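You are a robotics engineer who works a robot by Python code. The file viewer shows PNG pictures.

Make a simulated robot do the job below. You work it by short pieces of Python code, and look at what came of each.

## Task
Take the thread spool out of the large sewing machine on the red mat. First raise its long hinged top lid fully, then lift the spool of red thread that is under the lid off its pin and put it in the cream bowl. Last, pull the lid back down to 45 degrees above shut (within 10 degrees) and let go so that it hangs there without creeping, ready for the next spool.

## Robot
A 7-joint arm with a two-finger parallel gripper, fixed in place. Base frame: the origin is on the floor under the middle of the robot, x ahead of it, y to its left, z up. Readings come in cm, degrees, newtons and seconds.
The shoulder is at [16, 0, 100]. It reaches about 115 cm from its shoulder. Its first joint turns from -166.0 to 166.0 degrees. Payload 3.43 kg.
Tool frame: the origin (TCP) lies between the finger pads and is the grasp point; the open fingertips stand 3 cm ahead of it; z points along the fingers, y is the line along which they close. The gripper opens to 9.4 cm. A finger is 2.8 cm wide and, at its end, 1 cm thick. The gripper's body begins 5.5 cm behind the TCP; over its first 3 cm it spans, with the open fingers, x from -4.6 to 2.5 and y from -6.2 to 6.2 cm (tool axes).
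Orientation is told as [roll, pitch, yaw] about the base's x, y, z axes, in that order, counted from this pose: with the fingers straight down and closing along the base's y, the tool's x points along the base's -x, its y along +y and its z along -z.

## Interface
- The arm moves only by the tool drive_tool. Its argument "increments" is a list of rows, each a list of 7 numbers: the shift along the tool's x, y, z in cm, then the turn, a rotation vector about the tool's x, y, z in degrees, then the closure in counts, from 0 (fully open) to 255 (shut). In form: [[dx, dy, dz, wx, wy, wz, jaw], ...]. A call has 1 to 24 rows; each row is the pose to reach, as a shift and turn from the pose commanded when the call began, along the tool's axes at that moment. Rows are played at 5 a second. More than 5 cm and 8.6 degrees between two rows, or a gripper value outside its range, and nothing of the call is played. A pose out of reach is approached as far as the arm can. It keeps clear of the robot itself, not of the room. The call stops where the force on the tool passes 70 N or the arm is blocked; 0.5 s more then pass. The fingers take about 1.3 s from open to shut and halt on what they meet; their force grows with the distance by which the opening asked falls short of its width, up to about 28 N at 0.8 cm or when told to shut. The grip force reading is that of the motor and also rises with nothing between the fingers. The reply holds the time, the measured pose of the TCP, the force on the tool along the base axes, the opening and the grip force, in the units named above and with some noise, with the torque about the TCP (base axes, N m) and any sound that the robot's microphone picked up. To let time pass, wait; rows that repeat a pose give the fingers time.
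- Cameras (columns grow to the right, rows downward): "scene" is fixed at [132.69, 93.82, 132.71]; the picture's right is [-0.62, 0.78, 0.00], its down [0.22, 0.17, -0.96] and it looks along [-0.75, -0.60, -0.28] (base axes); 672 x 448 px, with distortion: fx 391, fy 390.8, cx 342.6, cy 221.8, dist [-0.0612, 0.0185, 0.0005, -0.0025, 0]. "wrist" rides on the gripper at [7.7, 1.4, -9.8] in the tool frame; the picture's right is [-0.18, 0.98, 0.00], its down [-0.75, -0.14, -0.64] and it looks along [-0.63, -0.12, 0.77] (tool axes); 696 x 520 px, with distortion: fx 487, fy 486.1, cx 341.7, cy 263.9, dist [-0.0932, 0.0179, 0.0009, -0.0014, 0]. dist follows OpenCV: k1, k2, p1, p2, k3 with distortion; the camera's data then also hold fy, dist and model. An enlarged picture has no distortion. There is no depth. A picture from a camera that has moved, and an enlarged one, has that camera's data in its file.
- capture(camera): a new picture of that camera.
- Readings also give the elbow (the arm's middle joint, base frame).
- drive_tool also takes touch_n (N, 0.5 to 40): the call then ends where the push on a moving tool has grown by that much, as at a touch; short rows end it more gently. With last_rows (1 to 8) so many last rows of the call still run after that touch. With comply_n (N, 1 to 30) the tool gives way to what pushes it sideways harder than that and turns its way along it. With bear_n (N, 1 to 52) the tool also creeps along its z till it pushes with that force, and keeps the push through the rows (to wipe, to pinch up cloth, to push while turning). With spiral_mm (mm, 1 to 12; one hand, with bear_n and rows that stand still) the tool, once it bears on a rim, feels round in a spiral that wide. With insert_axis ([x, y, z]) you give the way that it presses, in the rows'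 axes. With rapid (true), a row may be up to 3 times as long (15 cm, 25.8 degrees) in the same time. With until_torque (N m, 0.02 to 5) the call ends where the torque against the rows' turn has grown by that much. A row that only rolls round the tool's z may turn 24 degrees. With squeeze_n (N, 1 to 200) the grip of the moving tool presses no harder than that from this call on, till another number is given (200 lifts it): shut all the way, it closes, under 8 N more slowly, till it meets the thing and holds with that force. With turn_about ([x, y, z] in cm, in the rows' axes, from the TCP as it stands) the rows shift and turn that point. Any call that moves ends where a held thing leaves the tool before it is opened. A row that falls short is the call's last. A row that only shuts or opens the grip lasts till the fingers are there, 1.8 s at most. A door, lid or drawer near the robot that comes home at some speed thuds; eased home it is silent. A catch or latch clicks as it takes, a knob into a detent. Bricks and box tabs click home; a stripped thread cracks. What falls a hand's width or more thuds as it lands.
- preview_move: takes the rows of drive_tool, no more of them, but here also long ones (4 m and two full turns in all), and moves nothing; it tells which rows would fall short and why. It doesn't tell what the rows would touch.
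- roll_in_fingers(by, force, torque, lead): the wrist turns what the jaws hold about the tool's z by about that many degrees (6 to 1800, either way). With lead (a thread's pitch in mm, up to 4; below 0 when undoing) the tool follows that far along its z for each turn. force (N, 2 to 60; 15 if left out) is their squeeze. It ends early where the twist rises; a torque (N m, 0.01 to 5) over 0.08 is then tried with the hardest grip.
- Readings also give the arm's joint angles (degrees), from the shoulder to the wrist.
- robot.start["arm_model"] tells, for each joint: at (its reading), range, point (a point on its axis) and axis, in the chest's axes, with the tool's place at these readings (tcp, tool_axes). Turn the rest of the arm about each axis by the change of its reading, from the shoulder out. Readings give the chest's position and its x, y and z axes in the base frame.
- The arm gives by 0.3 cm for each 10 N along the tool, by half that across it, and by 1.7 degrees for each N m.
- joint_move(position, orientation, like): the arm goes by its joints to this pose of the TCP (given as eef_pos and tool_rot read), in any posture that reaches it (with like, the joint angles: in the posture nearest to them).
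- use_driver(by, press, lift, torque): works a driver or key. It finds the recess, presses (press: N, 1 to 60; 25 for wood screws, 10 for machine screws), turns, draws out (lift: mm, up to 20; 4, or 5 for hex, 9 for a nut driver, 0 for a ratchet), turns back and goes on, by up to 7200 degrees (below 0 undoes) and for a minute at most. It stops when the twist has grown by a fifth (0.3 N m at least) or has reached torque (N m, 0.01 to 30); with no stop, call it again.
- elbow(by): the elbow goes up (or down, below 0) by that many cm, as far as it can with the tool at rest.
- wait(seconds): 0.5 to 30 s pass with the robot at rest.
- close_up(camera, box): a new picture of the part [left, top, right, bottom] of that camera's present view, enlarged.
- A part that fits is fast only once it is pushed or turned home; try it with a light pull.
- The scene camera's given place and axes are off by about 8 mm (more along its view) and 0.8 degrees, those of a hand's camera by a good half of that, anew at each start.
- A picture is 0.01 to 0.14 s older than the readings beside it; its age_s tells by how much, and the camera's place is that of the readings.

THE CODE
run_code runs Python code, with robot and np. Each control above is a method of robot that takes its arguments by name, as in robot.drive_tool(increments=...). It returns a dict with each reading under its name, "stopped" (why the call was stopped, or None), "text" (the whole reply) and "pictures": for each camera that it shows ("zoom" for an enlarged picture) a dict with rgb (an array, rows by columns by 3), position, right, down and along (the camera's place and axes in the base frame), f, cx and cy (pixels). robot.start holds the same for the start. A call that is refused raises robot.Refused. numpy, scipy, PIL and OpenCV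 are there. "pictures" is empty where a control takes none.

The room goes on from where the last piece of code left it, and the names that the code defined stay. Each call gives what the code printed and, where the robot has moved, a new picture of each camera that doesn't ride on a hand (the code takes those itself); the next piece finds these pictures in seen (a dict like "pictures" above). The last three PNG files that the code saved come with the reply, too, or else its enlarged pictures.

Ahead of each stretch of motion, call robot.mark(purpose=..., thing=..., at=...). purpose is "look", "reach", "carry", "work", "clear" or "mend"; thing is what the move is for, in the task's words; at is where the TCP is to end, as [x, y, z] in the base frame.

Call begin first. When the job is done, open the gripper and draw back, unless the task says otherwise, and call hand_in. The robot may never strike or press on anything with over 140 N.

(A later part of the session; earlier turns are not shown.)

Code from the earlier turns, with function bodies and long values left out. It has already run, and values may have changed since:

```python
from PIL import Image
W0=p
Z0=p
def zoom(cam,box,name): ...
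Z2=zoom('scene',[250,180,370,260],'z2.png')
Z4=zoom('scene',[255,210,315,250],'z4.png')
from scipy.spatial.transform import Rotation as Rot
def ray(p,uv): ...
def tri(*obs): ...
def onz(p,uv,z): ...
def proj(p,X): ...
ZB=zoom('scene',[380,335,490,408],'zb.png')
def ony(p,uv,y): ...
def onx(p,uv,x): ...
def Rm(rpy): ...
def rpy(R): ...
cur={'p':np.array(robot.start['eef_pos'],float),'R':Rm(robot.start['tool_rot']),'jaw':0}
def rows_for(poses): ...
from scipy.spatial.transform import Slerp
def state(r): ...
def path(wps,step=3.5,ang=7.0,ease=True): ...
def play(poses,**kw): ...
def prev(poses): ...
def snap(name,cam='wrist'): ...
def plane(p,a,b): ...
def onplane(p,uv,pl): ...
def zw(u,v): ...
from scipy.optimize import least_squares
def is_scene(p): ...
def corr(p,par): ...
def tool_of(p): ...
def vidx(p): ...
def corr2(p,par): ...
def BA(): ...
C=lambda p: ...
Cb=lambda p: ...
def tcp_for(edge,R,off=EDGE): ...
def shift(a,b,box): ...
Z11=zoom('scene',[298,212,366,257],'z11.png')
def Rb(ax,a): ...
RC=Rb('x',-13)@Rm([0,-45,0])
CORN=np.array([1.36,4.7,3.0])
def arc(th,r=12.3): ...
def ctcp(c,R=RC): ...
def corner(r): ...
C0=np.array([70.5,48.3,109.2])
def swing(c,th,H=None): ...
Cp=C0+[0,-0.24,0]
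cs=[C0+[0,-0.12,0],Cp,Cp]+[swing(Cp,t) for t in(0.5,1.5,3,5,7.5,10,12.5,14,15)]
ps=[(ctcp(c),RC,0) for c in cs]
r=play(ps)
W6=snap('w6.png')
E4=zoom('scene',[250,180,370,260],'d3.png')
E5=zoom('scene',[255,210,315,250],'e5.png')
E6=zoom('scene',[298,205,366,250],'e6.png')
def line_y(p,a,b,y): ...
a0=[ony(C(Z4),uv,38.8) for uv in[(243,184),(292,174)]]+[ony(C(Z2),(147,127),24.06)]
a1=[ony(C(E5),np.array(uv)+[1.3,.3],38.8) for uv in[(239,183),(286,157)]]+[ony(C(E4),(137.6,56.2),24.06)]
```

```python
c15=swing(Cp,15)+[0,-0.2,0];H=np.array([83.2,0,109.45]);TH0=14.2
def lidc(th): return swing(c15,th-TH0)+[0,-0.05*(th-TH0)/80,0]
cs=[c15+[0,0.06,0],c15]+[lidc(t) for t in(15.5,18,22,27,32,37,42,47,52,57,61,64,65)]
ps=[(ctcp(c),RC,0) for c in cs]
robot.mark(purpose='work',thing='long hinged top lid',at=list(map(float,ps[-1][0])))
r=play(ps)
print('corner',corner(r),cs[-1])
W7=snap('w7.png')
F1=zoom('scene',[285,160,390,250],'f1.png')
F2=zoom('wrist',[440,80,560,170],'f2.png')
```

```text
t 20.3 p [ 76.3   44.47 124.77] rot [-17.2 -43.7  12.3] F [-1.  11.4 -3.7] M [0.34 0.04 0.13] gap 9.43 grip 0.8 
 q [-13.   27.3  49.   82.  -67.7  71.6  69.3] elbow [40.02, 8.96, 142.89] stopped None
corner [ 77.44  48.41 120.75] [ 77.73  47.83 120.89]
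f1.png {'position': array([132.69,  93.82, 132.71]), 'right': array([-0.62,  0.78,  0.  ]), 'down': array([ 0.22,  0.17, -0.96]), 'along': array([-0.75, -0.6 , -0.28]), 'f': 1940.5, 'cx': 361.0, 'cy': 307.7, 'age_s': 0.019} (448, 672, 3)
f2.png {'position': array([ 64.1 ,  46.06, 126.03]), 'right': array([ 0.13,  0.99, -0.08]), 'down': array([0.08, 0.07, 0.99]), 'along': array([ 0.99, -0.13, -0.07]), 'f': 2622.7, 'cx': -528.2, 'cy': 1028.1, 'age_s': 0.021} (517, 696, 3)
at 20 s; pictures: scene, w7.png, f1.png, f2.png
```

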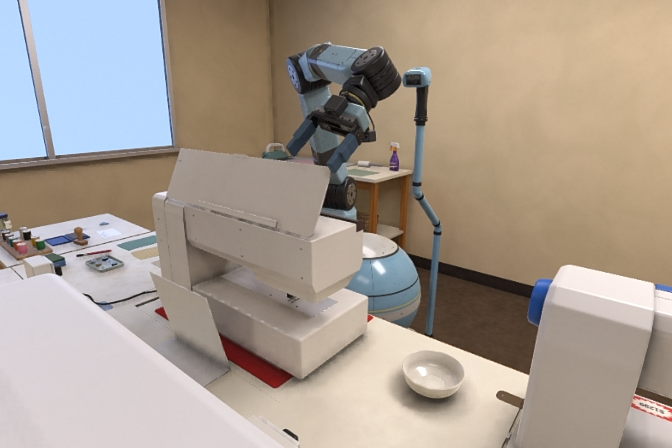

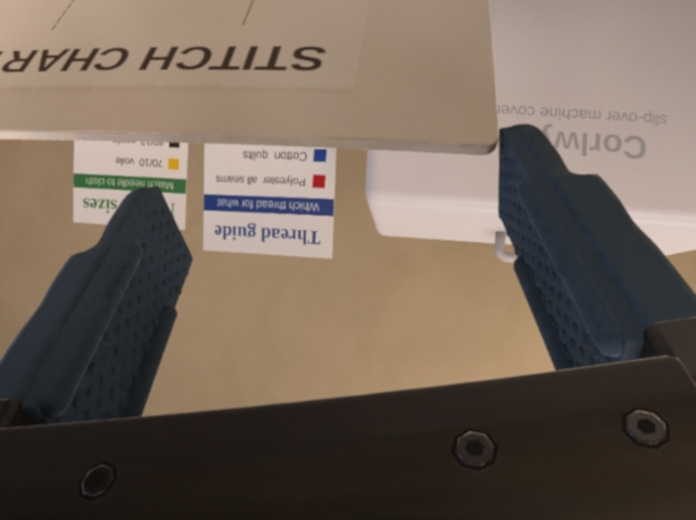

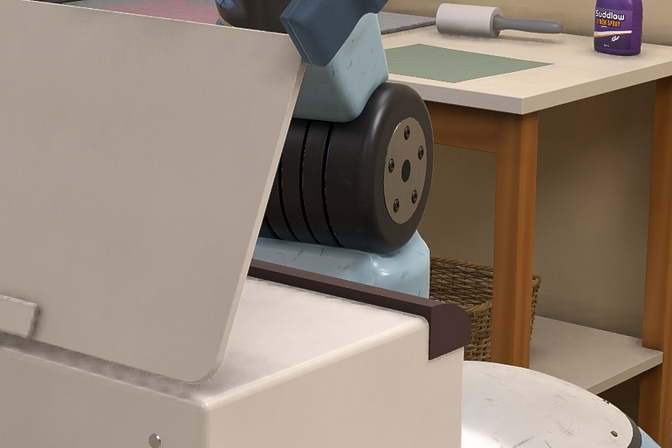

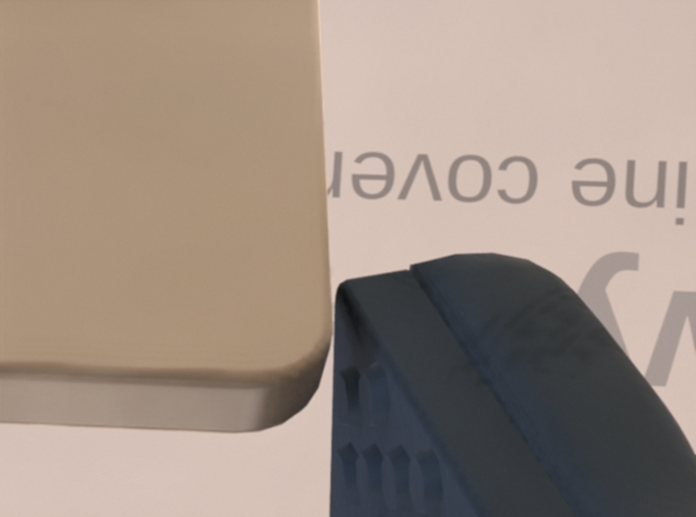

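```python
H=np.array([83.2,0,109.45])
c65=lidc(65);H=np.array([83.15,0,109.45])
cs=[swing(c65,t) for t in np.arange(1,25)*2.25]
ps=[(ctcp(c),RC,0) for c in cs]
robot.mark(purpose='work',thing='long hinged top lid',at=list(map(float,ps[17][0])))
r=play(ps,touch_n=6)
c=corner(r);print('corner',c,np.degrees(np.arctan2(c[2]-H[2],H[0]-c[0])))
W8=snap('w8.png')
F3=zoom('scene',[265,160,400,250],'f1.png')
F4=zoom('scene',[275,160,335,200],'f2.png')
```

```text
t 24.8 p [ 85.1   44.47 125.8 ] rot [-16.8 -43.8  12.2] F [0.1 1.1 0.1] M [ 0.13 -0.03 -0.01] gap 9.43 grip 1.1 
 q [-14.6  34.9  46.9  68.6 -69.9  72.3  61.1] elbow [44.86, 11.08, 139.33] stopped stopped in row 20: the force on the tool changed by as much as was asked; the commanded pose now lies on the row's line, as far along as the tool got
corner [ 86.23  48.43 121.81] 104.0190567587474
f1.png {'position': array([132.69,  93.82, 132.71]), 'right': array([-0.62,  0.78,  0.  ]), 'down': array([ 0.22,  0.17, -0.96]), 'along': array([-0.75, -0.6 , -0.28]), 'f': 1938.6, 'cx': 385.7, 'cy': 307.8, 'age_s': 0.035} (448, 672, 3)
f2.png {'position': array([132.69,  93.82, 132.71]), 'right': array([-0.62,  0.78,  0.  ]), 'down': array([ 0.22,  0.17, -0.96]), 'along': array([-0.75, -0.6 , -0.28]), 'f': 4357.8, 'cx': 755.2, 'cy': 691.0, 'age_s': 0.035} (448, 672, 3)
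at 25 s; pictures: scene, w8.png, f1.png, f2.png
```

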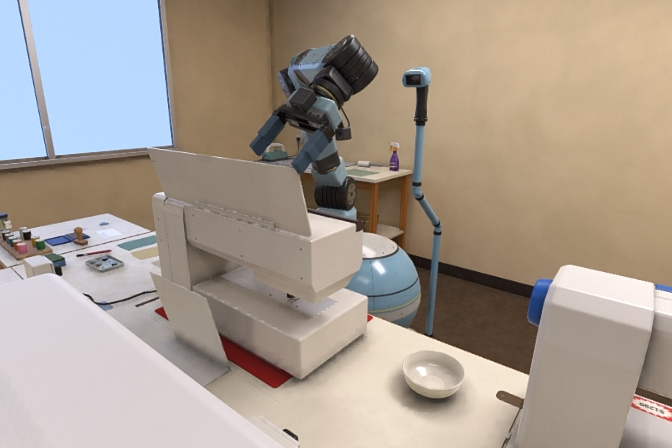

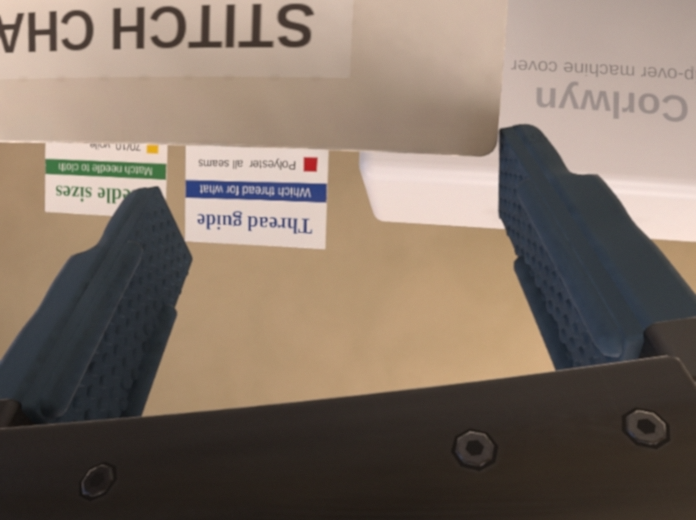

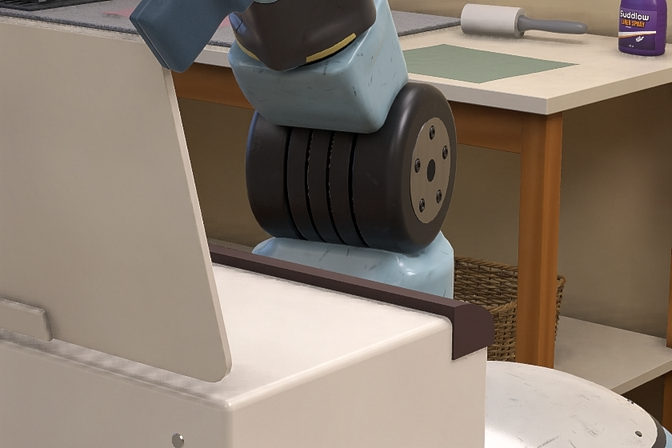

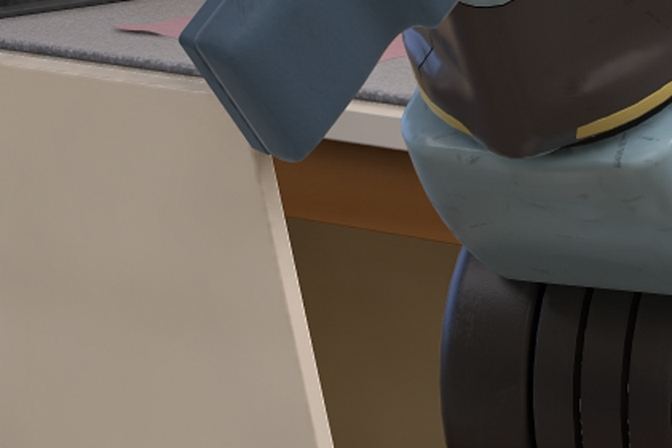

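```python
print(line_y(F3,(172,72),(231,360),48.3),line_y(F4,(272,160),(333,446),48.3))
RD=Rm([0,0,0]);Rh=Slerp([0,1],Rot.from_matrix([cur['R'],RD]))
p0=cur['p'].copy()
ps=[(p0+[0,0.35,0],cur['R'],0),(p0+[-0.1,0.8,0.2],cur['R'],0)]
sv=dict(cur);cur['p']=ps[-1][0]
ps+=path([(p0+[-3,1.0,1.0],Rh(0.05).as_matrix(),0),([76,38,126],Rh(0.45).as_matrix(),0),([73,25,121],RD,0)],step=2.8)
cur.update(sv)
for p,R,j in ps: print(p,p+R@CORN,p+R@(CORN*[-1,1,1]),p+R@(CORN*[1,-1,1]))
if 'every row' in prev(ps):
    robot.mark(purpose='reach',thing='spool of red thread',at=[73,25,121])
    r=play(ps);R9=r
    W9=snap('w9.png')
    F5=zoom('scene',[265,160,400,250],'f1.png')
```

```text
(array([ 85.87, 121.58]), array([ 83.2 , 110.66]), np.float64(-76.24281795865902)) (array([ 85.93, 121.6 ]), array([ 84.75, 116.98]), np.float64(-75.66331313043447))
[ 85.1   44.82 125.8 ] [ 86.23  48.78 121.81] [ 88.15  49.2  123.69] [ 86.3   39.59 123.77]
[ 85.    45.27 126.  ] [ 86.13  49.23 122.01] [ 88.05  49.65 123.89] [ 86.2   40.04 123.97]
[ 84.04  45.4  126.34] [ 85.13  49.38 122.34] [ 87.07  49.78 124.2 ] [ 85.2   40.18 124.27]
[ 82.24  45.47 126.8 ] [ 83.24  49.46 122.8 ] [ 85.23  49.85 124.61] [ 83.34  40.25 124.67]
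[ 80.17  44.64 126.73] [ 80.88  48.71 122.75] [ 83.02  49.04 124.4 ] [ 81.04  39.46 124.42]
[ 78.29  42.45 126.53] [ 78.7   46.6  122.58] [ 80.97  46.88 124.05] [ 78.9   37.31 124.04]
[ 76.77  39.75 126.24] [ 76.88  43.98 122.36] [ 79.27  44.21 123.63] [ 77.1   34.67 123.6 ]
[ 75.75  37.35 125.89] [ 75.58  41.66 122.1 ] [ 78.07  41.84 123.17] [ 75.81  32.32 123.12]
[ 74.92  35.08 125.33] [ 74.49  39.47 121.66] [ 77.06  39.6  122.53] [ 74.71  30.11 122.48]
[ 74.17  32.73 124.54] [ 73.5   37.2  121.01] [ 76.13  37.29 121.67] [ 73.68  27.82 121.61]
[ 73.57  30.3  123.55] [ 72.66  34.84 120.17] [ 75.34  34.9  120.62] [ 72.8   25.45 120.57]
[ 73.16  27.78 122.39] [ 72.02  32.4  119.18] [ 74.73  32.43 119.41] [ 72.11  23.01 119.39]
[ 73.02  25.92 121.47] [ 71.73  30.6  118.4 ] [ 74.45  30.6  118.47] [ 71.76  21.2  118.47]
[ 73.  25. 121.] [ 71.64  29.7  118.  ] [ 74.36  29.7  118.  ] [ 71.64  20.3  118.  ]
14 every row is in reach
t 28.1 p [ 72.99  25.12 121.16] rot [-0.6 -0.1  0.1] F [-0.4 -0.1  0.4] M [-0.02  0.01  0.01] gap 9.37 grip 0.1 
 q [ 19.3  26.2  62.5  85.4 -23.8  82.7  43.8] elbow [39.76, -4.26, 143.96] stopped None
f1.png {'position': array([132.69,  93.82, 132.71]), 'right': array([-0.62,  0.78,  0.  ]), 'down': array([ 0.22,  0.17, -0.96]), 'along': array([-0.75, -0.6 , -0.28]), 'f': 1938.6, 'cx': 385.7, 'cy': 307.8, 'age_s': 0.022} (448, 672, 3)
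at 28 s; pictures: scene, w9.png, f1.png
```

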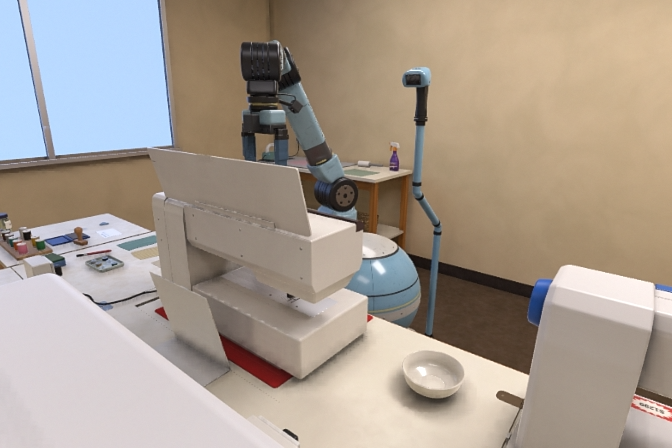

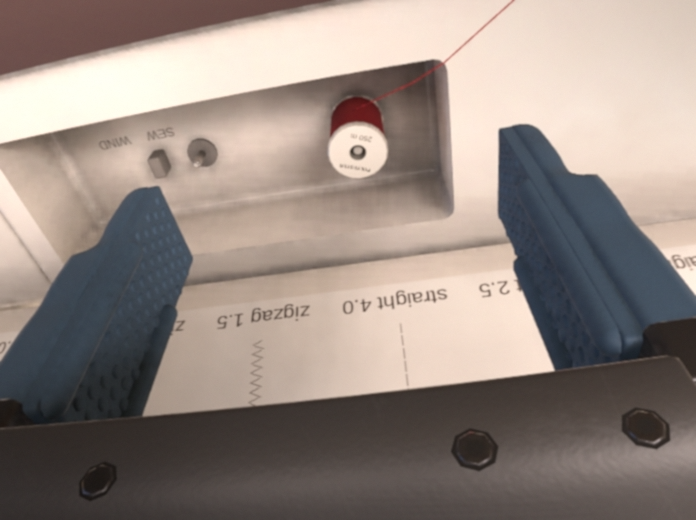

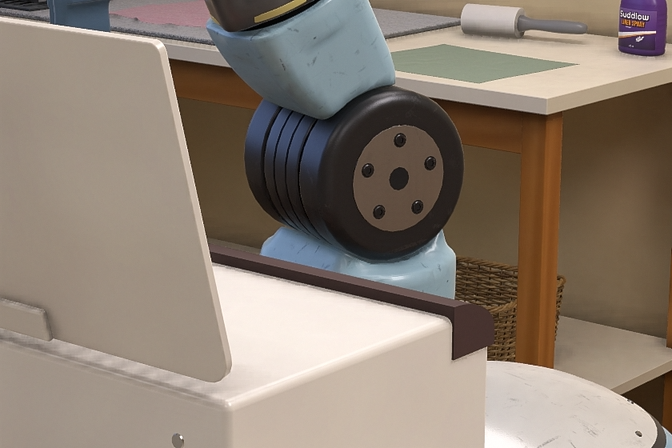

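```python
G1=zoom('wrist',[290,50,480,225],'g1.png')
G2=zoom('wrist',[300,88,420,184],'g2.png')
Image.fromarray(W6['rgb'][0:130,0:170]).resize((1020,780),Image.BICUBIC).point(lambda v:min(255,v*2)).save('t1.png')
for uv in[(446,60),(455,217),(0,143),(200,253)]: print('well',onz(C(W9),uv,109.0))
for z in(106,107,108,108.8): print(z,onz(C(W9),(358,150),z),np.linalg.norm(onz(C(W9),(328,150),z)-onz(C(W9),(388,150),z)))
print(tri((C(W9),(388,148)),(C(W6),(14,76))))
```

```text
g1.png {'position': array([ 65.45,  26.55, 131.07]), 'right': array([ 0.18,  0.98, -0.01]), 'down': array([ 0.75, -0.13,  0.65]), 'along': array([ 0.63, -0.12, -0.76]), 'f': 1388.7, 'cx': 220.0, 'cy': 628.5, 'age_s': 0.024} (517, 696, 3)
g2.png {'position': array([ 65.45,  26.55, 131.07]), 'right': array([ 0.18,  0.98, -0.01]), 'down': array([ 0.75, -0.13,  0.65]), 'along': array([ 0.63, -0.12, -0.76]), 'f': 2549.3, 'cx': 249.9, 'cy': 937.7, 'age_s': 0.024} (517, 696, 3)
well [ 72.92  29.8  109.  ]
well [ 81.16  29.82 109.  ]
well [ 72.68   8.33 109.  ]
well [ 81.08  15.71 109.  ]
106 [ 77.96  25.24 106.  ] 3.2556556750991117
107 [ 77.46  25.3  107.  ] 3.120595072958461
108 [ 76.96  25.36 108.  ] 2.985534470817804
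108.8 [ 76.56  25.41 108.8 ] 2.8774859891052817
(array([ 77.29,  26.91, 107.82]), [0.1, 0.1])
at 28 s; pictures: g1.png, g2.png, t1.png
```

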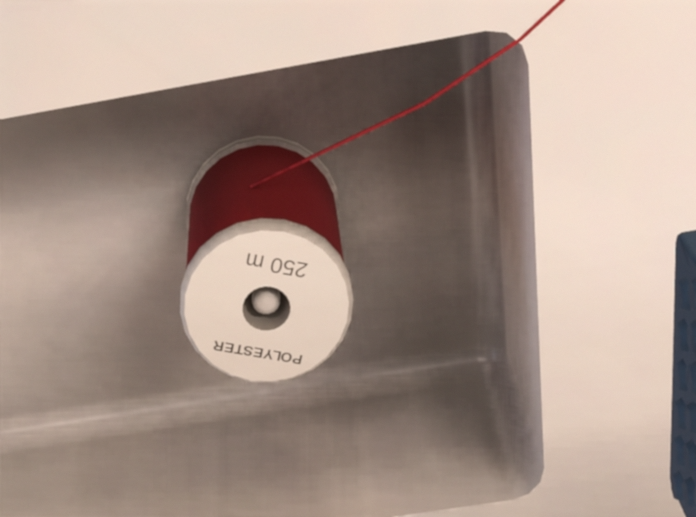

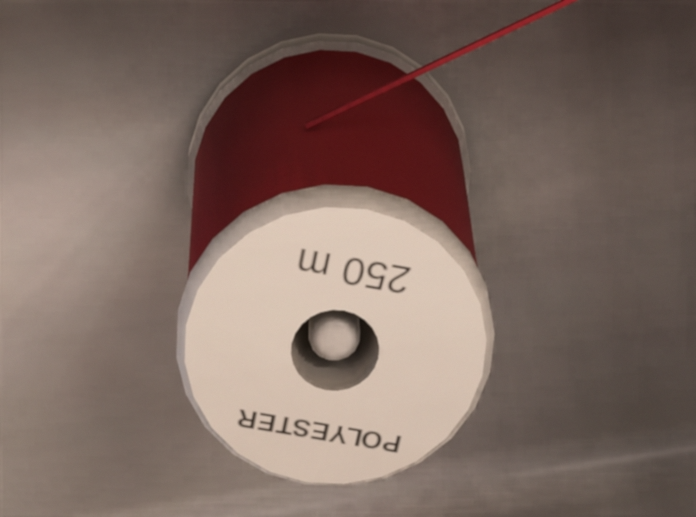

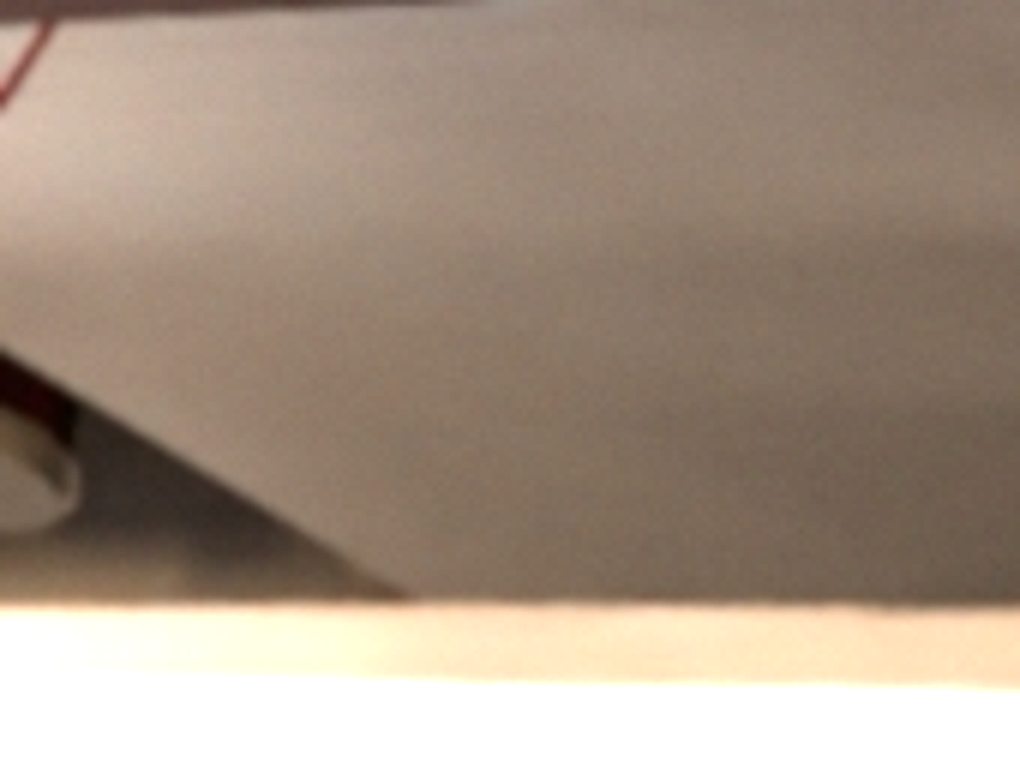

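```python
an=np.linspace(0,2*np.pi,200)
def circ(c,r): return np.c_[c[0]+r*np.cos(an),c[1]+r*np.sin(an),np.full_like(an,c[2])]
for z in(107.4,107.7,108,108.3,108.6):
    c=onz(C(G2),(335,350),z);rad=np.linalg.norm(onz(C(G2),(178,345),z)-onz(C(G2),(494,335),z))/2
    uv=np.array([proj(C(W6),X) for X in circ(c,rad)]);i=uv[:,0].argmax()
    print(z,c,round(rad,2),'W6 right',uv[i],'maxv',uv[:,1].max(),[round(np.array([proj(C(G2),X) for X in circ(c-[0,0,h],rad)])[:,1].min()) for h in(3.5,4,4.5)])
# table height from mat corners / machine foot, bowl rim
print('bed corner',tri((C(Z0),(527,254)),(C(W0),(587,43))))
print('mat corner?',onz(C(Z0),(537,291),75),onz(C(Z0),(537,291),78),onz(C(Z0),(537,291),81))
for z in(75,78,81): print(z,'mat +y edge wrist',onz(C(W0),(535,15),z),'scene',onz(C(Z0),(380,409),z),' mat -y edge wrist',onz(C(W0),(172,65),z),'scene',onz(C(Z0),(140,275),z))
rim=[(136,190),(150,145),(200,106),(280,91),(370,106),(450,148),(500,200),(511,240),(490,290),(440,320),(370,332),(290,322),(210,289),(155,238)]
def fitc(P):
    A=np.c_[2*P[:,0],2*P[:,1],np.ones(len(P))];s=np.linalg.lstsq(A,(P[:,:2]**2).sum(1),rcond=None)[0];return s[:2],np.sqrt(s[2]+s[0]**2+s[1]**2)
for z in(80,82,84,85,86,88):
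    c,rad=fitc(np.array([onz(C(ZB),uv,z) for uv in rim]))
    uv=np.array([proj(C(W0),X) for X in circ([*c,z],rad)]);print(z,c,round(rad,2),uv[uv[:,0].argmin()])
Image.fromarray(W0['rgb'][0:150,596:696]).resize((600,900),Image.BICUBIC).save('t1.png')
```

```text
107.4 [ 77.39  25.3  107.4 ] 1.53 W6 right [22.49 76.31] maxv 81.01294686095724 [59, 41, 23]
107.7 [ 77.24  25.32 107.7 ] 1.51 W6 right [19.14 80.55] maxv 85.11051837312672 [57, 39, 21]
108 [ 77.09  25.33 108.  ] 1.49 W6 right [15.75 84.87] maxv 89.27671993767348 [55, 37, 19]
108.3 [ 76.94  25.35 108.3 ] 1.47 W6 right [12.31 89.54] maxv 93.51303348648003 [53, 35, 17]
108.6 [ 76.79  25.37 108.6 ] 1.45 W6 right [ 8.83 93.99] maxv 97.82097484894805 [51, 33, 15]
bed corner (array([59.34, 45.07, 86.62]), [0.05, 0.05])
mat corner? [49.95 40.79 75.  ] [54.25 43.55 78.  ] [58.54 46.3  81.  ]
75 mat +y edge wrist [58.27 42.5  75.  ] scene [83.85 41.05 75.  ]  mat -y edge wrist [55.85 -9.26 75.  ] scene [ 85.5  -11.76  75.  ]
78 mat +y edge wrist [57.46 41.5  78.  ] scene [86.38 43.79 78.  ]  mat -y edge wrist [55.14 -8.09 78.  ] scene [87.95 -6.28 78.  ]
81 mat +y edge wrist [56.66 40.51 81.  ] scene [88.92 46.53 81.  ]  mat -y edge wrist [54.44 -6.92 81.  ] scene [90.4 -0.8 81. ]
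80 [66.46 66.77] 6.48 [669.    75.75]
82 [68.97 67.79] 6.23 [681.66  96.43]
84 [71.48 68.82] 5.99 [694.2  118.43]
85 [72.73 69.33] 5.86 [700.42 128.84]
86 [73.98 69.85] 5.74 [706.62 139.28]
88 [76.49 70.87] 5.5 [718.88 161.23]
at 28 s; pictures: t1.png
```

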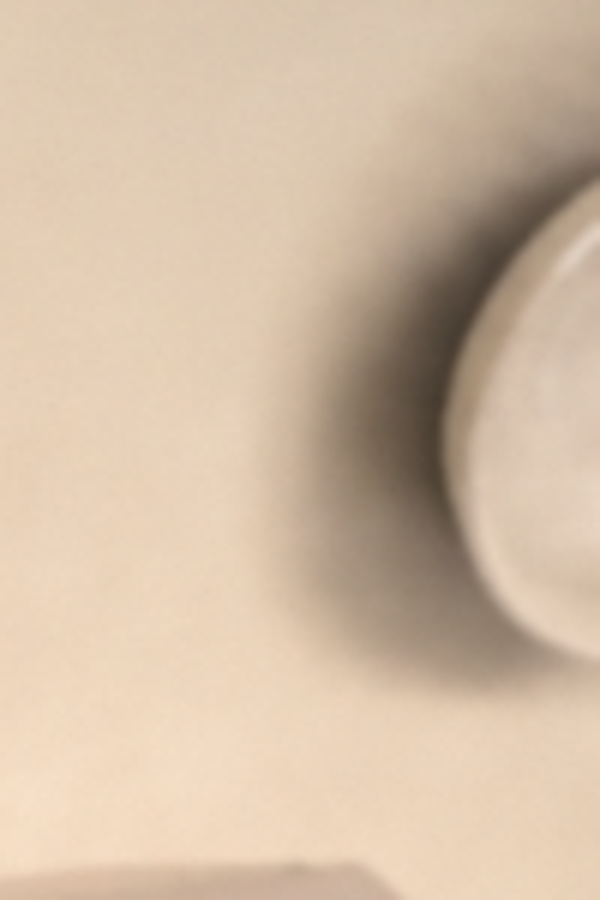

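```python
SP=np.array([77.05,25.33,108.05])
robot.mark(purpose='reach',thing='spool of red thread',at=[77.05,25.33,108.0])
ps=path([([76.6,25.3,116],RD,125),([77.05,25.33,112.3],RD,128)],step=2.0)
r=play(ps)
W10=snap('w10.png')
G3=zoom('wrist',[240,70,440,220],'g3.png')
print(proj(C(G3),SP))
```

```text
t 29.8 p [ 76.86  25.36 112.33] rot [-0.2  0.   0. ] F [0.2 0.4 0. ] M [ 0.    0.03 -0.02] gap 4.76 grip 0.0 
 q [ 16.2  32.9  58.6  88.1 -28.8  75.2  45.7] elbow [44.72, -4.33, 140.88] stopped None
g3.png {'position': array([ 69.38,  26.8 , 121.99]), 'right': array([ 0.18,  0.98, -0.  ]), 'down': array([ 0.75, -0.14,  0.64]), 'along': array([ 0.63, -0.12, -0.77]), 'f': 1632.7, 'cx': 353.2, 'cy': 664.8, 'age_s': 0.038} (517, 696, 3)
[316.93 373.21]
at 30 s; pictures: scene, w10.png, g3.png
```

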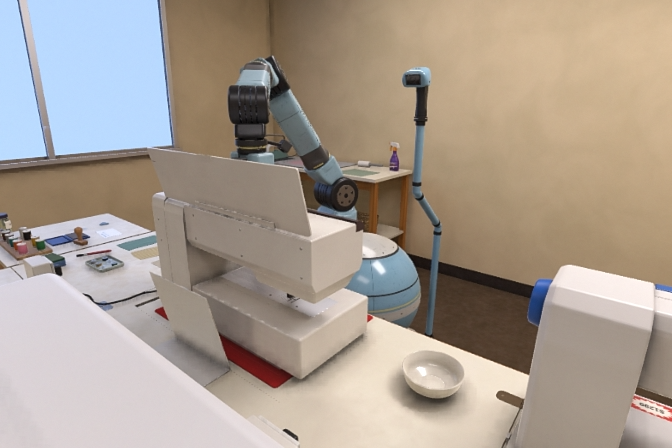

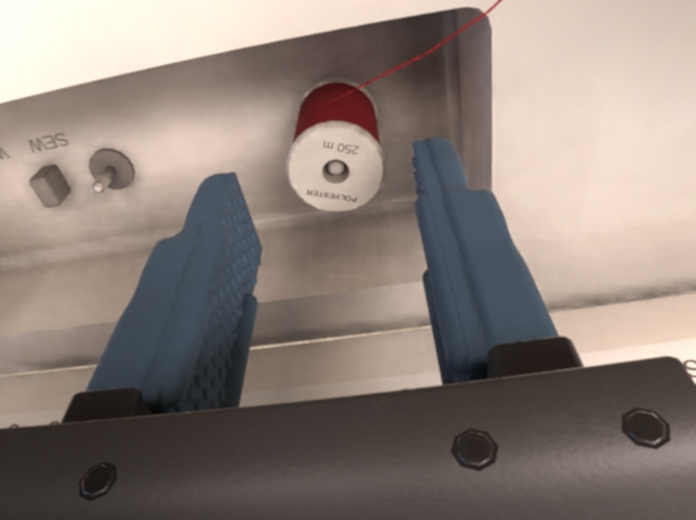

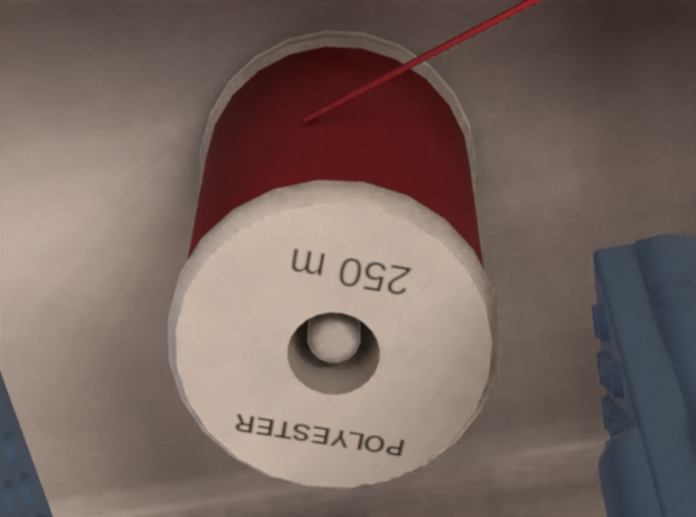

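```python
print(onz(C(G3),(334,353),108.05),tri((C(G3),(334,353)),(C(G2),(335,350))))
gp=np.array([77.0,25.45,108.0])
robot.mark(purpose='reach',thing='spool of red thread',at=list(map(float,gp)))
ps=[(gp+[0,0,d],RD,128) for d in(3.7,2.6,1.4,0.5,0)]+[(gp,RD,255)]
r=play(ps,squeeze_n=12)
W11=snap('w11.png')
```

```text
[ 76.88  25.52 108.05] (array([ 79.1 ,  25.07, 103.99]), [0.02, 0.02])
t 32.6 p [ 77.01  25.21 108.03] rot [-0.1  0.1  0.2] F [-1.1  3.9  0.7] M [ 0.03 -0.02 -0.02] gap 2.92 grip 10.1 
 q [ 16.   34.8  57.6  91.4 -30.6  71.1  47.1] elbow [46.08, -4.71, 139.69] stopped None
at 33 s; pictures: scene, w11.png
```

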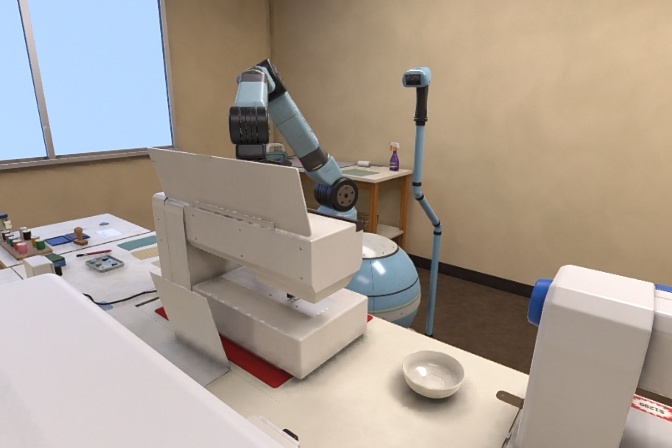

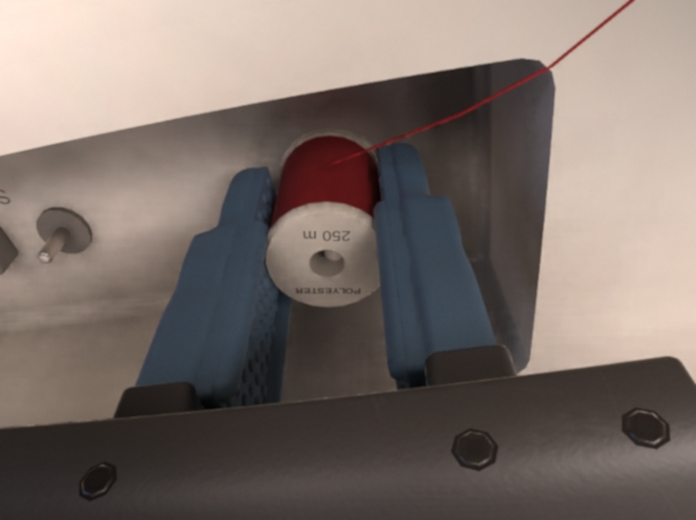

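```python
robot.mark(purpose='carry',thing='spool of red thread',at=[76.0,26.5,118.5])
ps=[(gp+d,RD,255) for d in([-0.03,0.1,0.3],[-0.05,0.12,1.1],[-0.05,0.12,2.2],[-0.05,0.12,3.5],[-0.05,0.12,5],[-0.1,0.15,7],[-0.5,0.5,9.2],[-1,1.05,10.5])]
r=play(ps);R12=r
W12=snap('w12.png')
AM=robot.start['arm_model'];CH=np.array(robot.start['chest position'])
def fk(q):
    R=np.eye(3);t=np.zeros(3);pts=[];axs=[]
    for i in range(7):
        a=np.array(AM['axis'][i]);a/=np.linalg.norm(a);p=np.array(AM['point'][i])
        pts.append(R@p+t+CH);axs.append(R@a)
        Ri=Rot.from_rotvec(a*np.radians(q[i]-AM['at'][i])).as_matrix()
        t=R@(p-Ri@p)+t;R=R@Ri
    return R@np.array(AM['tcp'])+t+CH,R@np.array(AM['tool_axes']).T,np.array(pts),np.array(axs)
def err(q,p,R):
    a,b,_,_=fk(q);return np.r_[a-p,Rot.from_matrix(b@R.T).as_rotvec(degrees=True)]
def ik_step(q,p,R):
    q=np.array(q,float)
    for _ in range(6):
        e=err(q,p,R);J=np.array([(err(q+d,p,R)-e)/0.01 for d in np.eye(7)*0.01]).T;q-=np.linalg.pinv(J)@e
    return q
def ik_q3(q,p,R,q3): return least_squares(lambda x:np.r_[err(x,p,R),x[2]-q3],q).x
def clr(q):
    P=fk(q)[2];S=np.concatenate([np.linspace(P[i],P[i+1],20) for i in(2,3,4,5)])
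    lo,hi=np.array([66,-10,95]),np.array([84,48.6,109.6])
    return np.linalg.norm(np.maximum(0,np.maximum(lo-S,S-hi)),axis=1).min()
q=np.array(r['joint angles']);print(fk(q)[0],fk(q)[2][3])
BW=np.array([66.8,66.9,80.6])
qq=q
for p,R,j in path([([73,45,118],RD,255),([68,62,108],RD,255),(BW,RD,255)]): qq=ik_step(qq,p,R)
print('min-norm',qq,fk(qq)[2][3],clr(qq))
for q3 in(20,0):
    qa=ik_q3(q,np.array([66.8,64,116]),RD,q3);print(q3,qa)
    print(np.array([np.r_[fk(q+(qa-q)*s)[0],rpy(fk(q+(qa-q)*s)[1])] for s in np.linspace(0,1,7)]))
    qq=qa
    for s in np.linspace(0,1,10): qq=ik_step(qq,np.array([66.8,64,116])*(1-s)+BW*s,RD)
    print(qq,fk(qq)[2][3],clr(qq))
```

```text
t 34.6 p [ 75.75  26.2  118.47] rot [-0.2  0.1  0.1] F [ 0.1 -0.4 -0.6] M [-0.04 -0.01 -0.04] gap 2.91 grip 10.3 
 q [ 15.7  30.7  60.6  83.1 -26.8  81.8  45.1] elbow [43.24, -3.78, 142.08] stopped None
[ 75.84  26.26 118.62] [ 43.32  -3.76 141.75]
min-norm [-31.94  66.54  44.75  65.02 -45.41  65.02  76.68] [ 54.31  27.4  117.04] 3.5021516074294166
20 [-43.37  44.46  20.    47.84 -13.84  89.5   58.05]
[[ 75.84  26.26 118.62  -0.18   0.04   0.16]
 [ 76.78  31.71 118.07   0.8    1.49  -0.77]
 [ 76.93  37.62 117.42   1.15   2.54  -1.42]
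 [ 76.15  43.92 116.77   1.04   2.99  -1.74]
 [ 74.3   50.51 116.26   0.67   2.75  -1.67]
 [ 71.23  57.26 115.97   0.26   1.75  -1.12]
 [ 66.8   64.   116.     0.     0.     0.  ]]
[-44.3   59.9   17.02  65.02 -17.47  57.45  62.64] [ 47.53  32.46 121.43] 7.911568892598396
0 [-51.6   43.45  -0.    47.85   0.02  88.72  51.59]
[[ 75.84  26.26 118.62  -0.18   0.04   0.16]
 [ 77.01  31.36 117.11   0.68   3.02  -1.45]
 [ 77.38  37.03 115.79   0.75   4.94  -2.63]
 [ 76.76  43.22 114.86   0.38   5.61  -3.26]
 [ 74.97  49.85 114.51  -0.05   4.96  -3.16]
 [ 71.74  56.84 114.87  -0.24   3.05  -2.12]
 [ 66.8   64.   116.    -0.     0.     0.  ]]
[-52.82  58.8    0.03  65.02  -0.02  56.19  52.84] [ 43.19  35.75 122.13] 10.501081876688461
at 35 s; pictures: scene, w12.png
```

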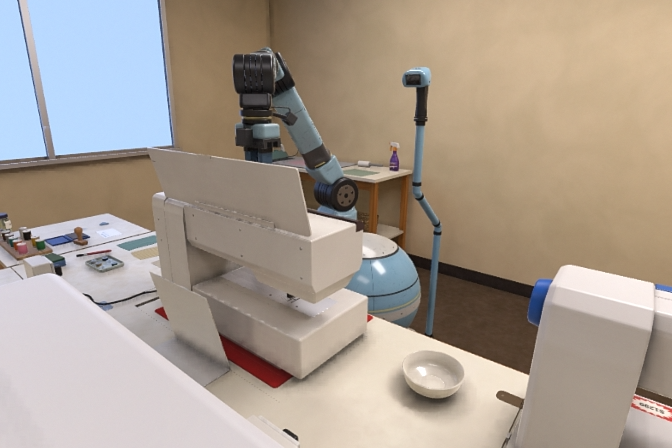

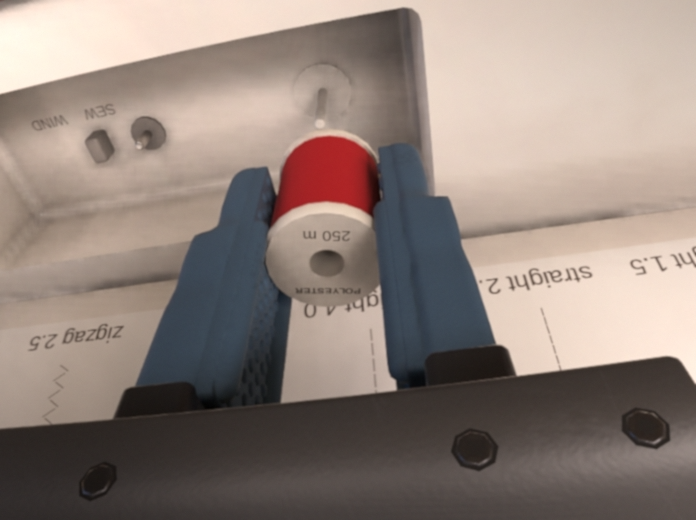

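```python
pa=np.array([66.0,65.0,118.0]);qa=ik_q3(q,pa,RD,0)
print(np.array([fk(q+(qa-q)*s)[0] for s in np.linspace(0,1,7)]))
robot.mark(purpose='carry',thing='spool of red thread',at=list(map(float,BW)))
r=robot.joint_move(position=list(map(float,pa)),orientation=[0,0,0],like=list(map(float,qa)));state(r)
cur.update(p=pa,R=RD)
if not r['stopped'] and abs(r['joint angles'][2])<15 and np.linalg.norm(np.array(r['eef_pos'])-pa)<1:
    r=play(path([([66.8,66.9,89],RD,255)],step=3.8));R13=r
    print('clear',clr(r['joint angles']))
W13=snap('w13.png')
K1=zoom('scene',[365,300,515,400],'k1.png')
```

```text
[[ 75.84  26.26 118.62]
 [ 77.2   31.37 117.45]
 [ 77.69  37.13 116.46]
 [ 77.09  43.48 115.87]
 [ 75.14  50.35 115.86]
 [ 71.55  57.6  116.56]
 [ 66.    65.   118.  ]]
t 39.0 p [ 66.04  65.07 117.95] rot [-0.2  0.1 -0.3] F [ 0.4 -0.2  0.1] M [-0.01  0.    0.03] gap 2.91 grip 10.4 
 q [-52.3  44.7   0.4  42.8  -0.4  92.8  52.8] elbow [39.47, 30.1, 132.23] stopped None
t 41.4 p [66.72 66.79 89.07] rot [-0.1  0.1 -0.3] F [-0.5  0.1 -0.4] M [-0.01 -0.02 -0.04] gap 2.91 grip 10.7 
 q [-52.6  53.6   0.5  63.5  -0.6  63.1  53.4] elbow [41.9, 33.94, 126.35] stopped None
clear 12.56954387913995
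k1.png {'position': array([132.69,  93.82, 132.71]), 'right': array([-0.62,  0.78,  0.  ]), 'down': array([ 0.22,  0.17, -0.96]), 'along': array([-0.75, -0.6 , -0.28]), 'f': 1679.9, 'cx': -92.9, 'cy': -337.1, 'age_s': 0.032} (448, 672, 3)
at 41 s; pictures: scene, w13.png, k1.png
```

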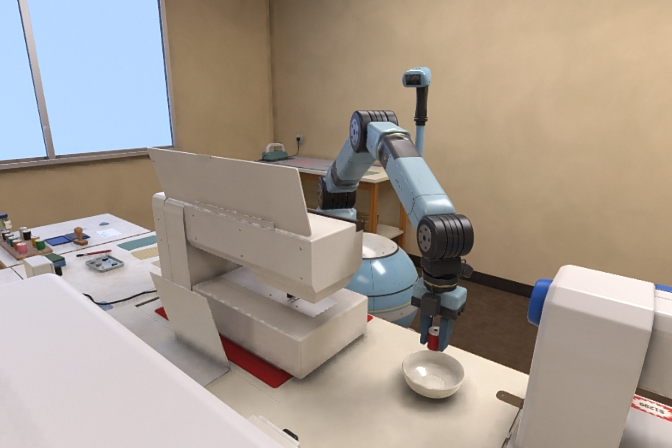

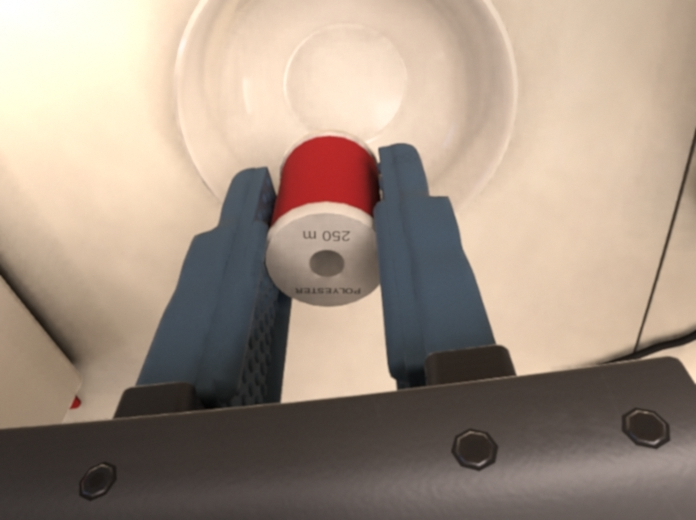

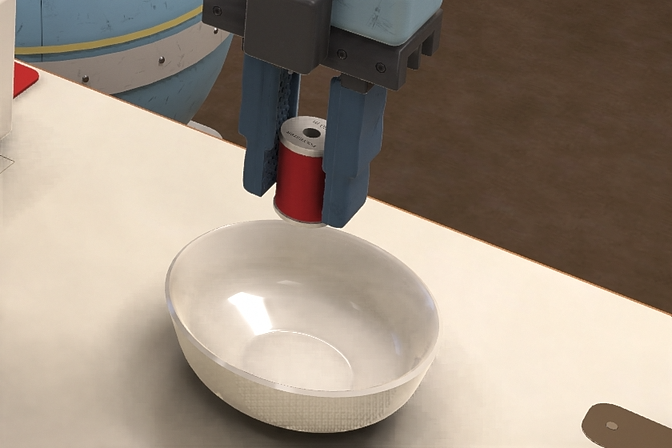

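```python
fl,e=tri((C(W13),(346,85)),(C(ZB),(315,294)));print('floor',fl,e)
print('spool top',tri((C(W13),(326,263)),(C(K1),(312,132))))
if np.linalg.norm(fl[:2]-BW[:2])<1.5 and 75.5<fl[2]<77.5:
    tp=fl+[0,0,4.0]
    robot.mark(purpose='carry',thing='spool of red thread',at=list(map(float,tp)))
    r=play(path([(tp+[0,0,1.0],RD,255)],step=2.2))
    r=play([(tp+[0,0,d],RD,255) for d in np.arange(0.8,-1.1,-0.2)],touch_n=2.0)
    W14=snap('w14.png')
    K2=zoom('scene',[380,325,490,408],'k1.png')
```

```text
floor [66.92 67.22 76.6 ] [0.15, 0.15]
spool top (array([66.55, 66.76, 89.3 ]), [0.13, 0.13])
t 43.0 p [66.9  67.15 81.6 ] rot [-0.1  0.1 -0.3] F [ 0.  -0.5 -0.3] M [ 0.01 -0.01 -0.02] gap 2.91 grip 10.6 
 q [-52.6  58.5   0.5  64.   -0.6  57.7  53.4] elbow [43.2, 35.72, 122.19] stopped None
t 44.9 p [66.76 67.17 80.68] rot [-0.1  0.1 -0.3] F [1.  0.5 1.1] M [-0.04 -0.02  0.01] gap 2.91 grip 10.3 
 q [-52.7  59.2   0.4  63.9  -0.6  57.1  53.5] elbow [43.2, 35.62, 121.47] stopped stopped in row 7: the force on the tool changed by as much as was asked; the commanded pose now lies on the row's line, as far along as the tool got
k1.png {'position': array([132.69,  93.82, 132.71]), 'right': array([-0.62,  0.78,  0.  ]), 'down': array([ 0.22,  0.17, -0.96]), 'along': array([-0.75, -0.6 , -0.28]), 'f': 2019.3, 'cx': -151.5, 'cy': -535.9, 'age_s': 0.046} (448, 672, 3)
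at 45 s; pictures: scene, w14.png, k1.png
```

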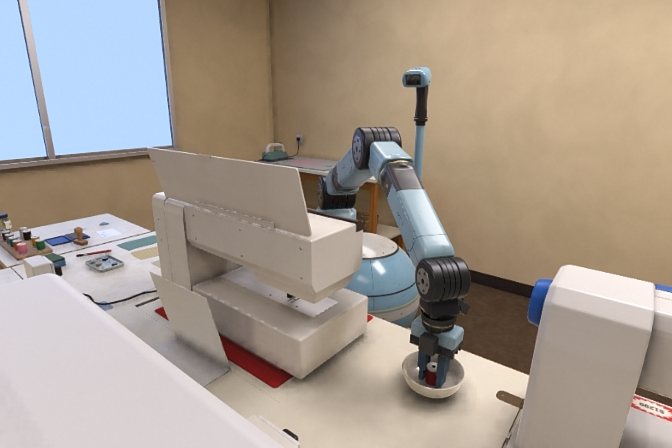

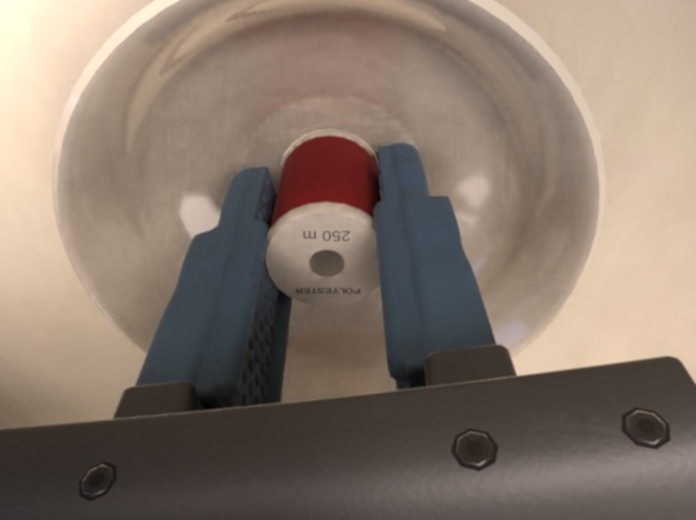

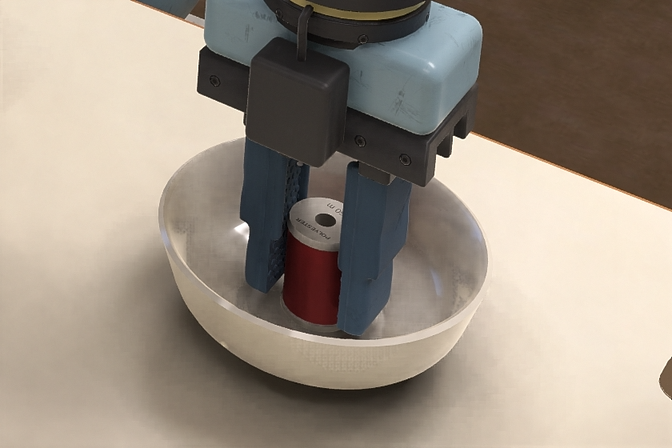

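```python
cur['R']=RD;p0=np.array([66.92,67.22,80.68]);cur['p']=p0
H=np.array([83.12,0,109.47])
def lidpose(th,rad=14.6,y=27.0):
    return swing([H[0]-rad,y,H[2]-0.18],th),Rb('y',th-90)@Rm([0,0,90])
pg,Rg=lidpose(104.2);print(pg,rpy(Rg))
Rp=Rb('y',5)@Rm([0,0,90]);pp=np.array([87.0,27,127.6])
rel=[(p0,RD,140),(p0+[0,0,0.8],RD,140),(p0+[0,0,2.8],RD,140),(p0+[0,0,5.6],RD,140)]
sv=dict(cur);cur.update(p=rel[-1][0],jaw=140)
ps=path([([66.9,67,94],Rm([0,0,8]),140),([68.5,64,112],Rm([0,0,38]),140),([75,50,126],Rm([0,0,68]),140),([84.5,31.5,128.6],Rb('y',2)@Rm([0,0,88]),140),(pp,Rp,140)],step=3.6)
cur.update(sv);print(len(ps))
qq=np.array(r['joint angles']);cl=[]
for p,R,j in rel+ps+[(*lidpose(t),255) for t in(104,90,75,60,45)]: qq=ik_step(qq,p,R);cl.append(clr(qq))
print(min(cl),qq)
if 'every row' in prev(rel[-1:]+ps[::2]+[ps[-1]]+[(*lidpose(t),140) for t in(104.2,90,75,60,45)]) and min(cl)>8:
    robot.mark(purpose='clear',thing='spool of red thread',at=list(map(float,rel[-1][0])))
    r=play(rel)
    if not r['stopped'] and r['finger_gap']>3.8:
        robot.mark(purpose='reach',thing='long hinged top lid',at=list(map(float,pg)))
        r=play(ps)
W15=snap('w15.png')
K3=zoom('scene',[380,325,490,408],'k1.png')
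K4=zoom('scene',[170,100,320,200],'k2.png')
```

```text
[ 86.53  27.   123.67] [14.2  0.  90. ]
23
10.515415278934546 [-21.09   4.7   12.29 110.88 -46.65  33.45 -24.27]
19 every row is in reach
t 46.4 p [66.94 67.22 86.24] rot [-0.1  0.1  0.3] F [0.6 0.4 0.5] M [0.03 0.01 0.03] gap 4.22 grip 0.1 
 q [-52.6  55.8   0.5  63.1  -0.6  61.3  53. ] elbow [42.1, 34.57, 124.4] stopped None
t 51.4 p [ 86.95  26.87 127.25] rot [ 4.9  0.  89.8] F [-0.2  0.2  0.3] M [-0.01 -0.02 -0.01] gap 4.22 grip 0.0 
 q [-13.9  39.6  16.8  40.9  -8.6 105.  -64.4] elbow [49.83, 9.4, 135.72] stopped None
k1.png {'position': array([132.69,  93.82, 132.71]), 'right': array([-0.62,  0.78,  0.  ]), 'down': array([ 0.22,  0.17, -0.96]), 'along': array([-0.75, -0.6 , -0.28]), 'f': 2019.3, 'cx': -151.5, 'cy': -535.9, 'age_s': 0.014} (448, 672, 3)
k2.png {'position': array([132.69,  93.82, 132.71]), 'right': array([-0.62,  0.78,  0.  ]), 'down': array([ 0.22,  0.17, -0.96]), 'along': array([-0.75, -0.6 , -0.28]), 'f': 1718.2, 'cx': 769.7, 'cy': 543.7, 'age_s': 0.014} (448, 672, 3)
at 51 s; pictures: scene, w15.png, k1.png, k2.png
```

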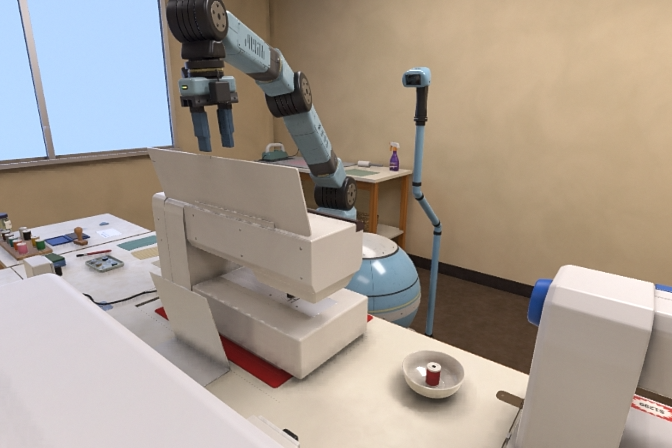

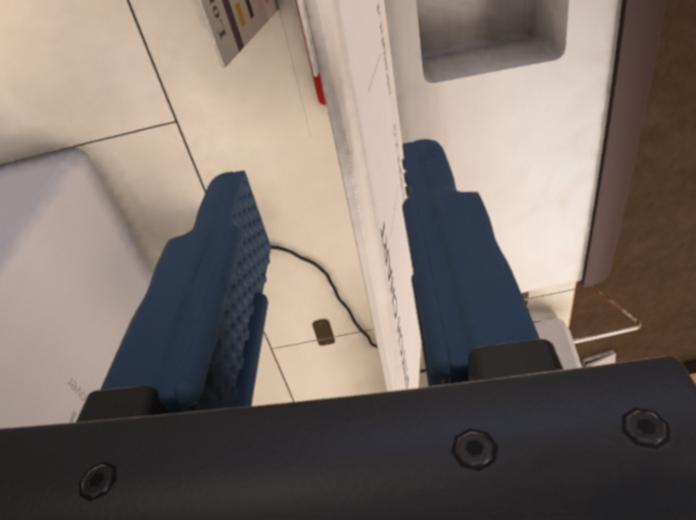

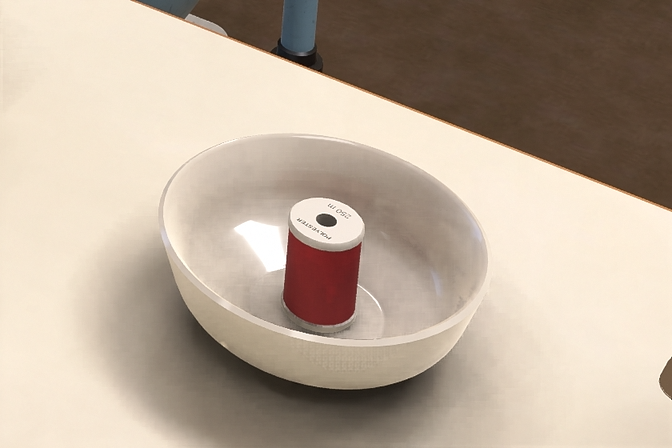

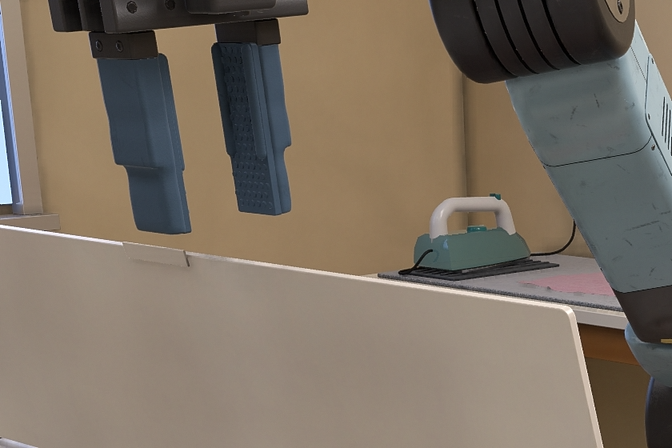

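```python
L1=zoom('wrist',[260,40,420,160],'l1.png')
for y in(24,26,28):
    print([proj(C(L1),swing([H[0]-13.5,y,H[2]-d],104.2)) for d in(0,0.37)])
print(tool_of(W15)[0])
```

```text
l1.png {'position': array([ 86.56,  19.27, 137.23]), 'right': array([-0.98,  0.19,  0.09]), 'down': array([0.2 , 0.75, 0.63]), 'along': array([ 0.05,  0.63, -0.77]), 'f': 2011.9, 'cx': 354.1, 'cy': 949.2, 'age_s': 0.016} (517, 696, 3)
[array([272.32, 148.02]), array([326.22, 140.43])]
[array([330.6 , 424.87]), array([380.19, 419.62])]
[array([379.63, 657.82]), array([425.55, 654.29])]
[ 87.15  26.98 127.36]
at 51 s; pictures: l1.png
```

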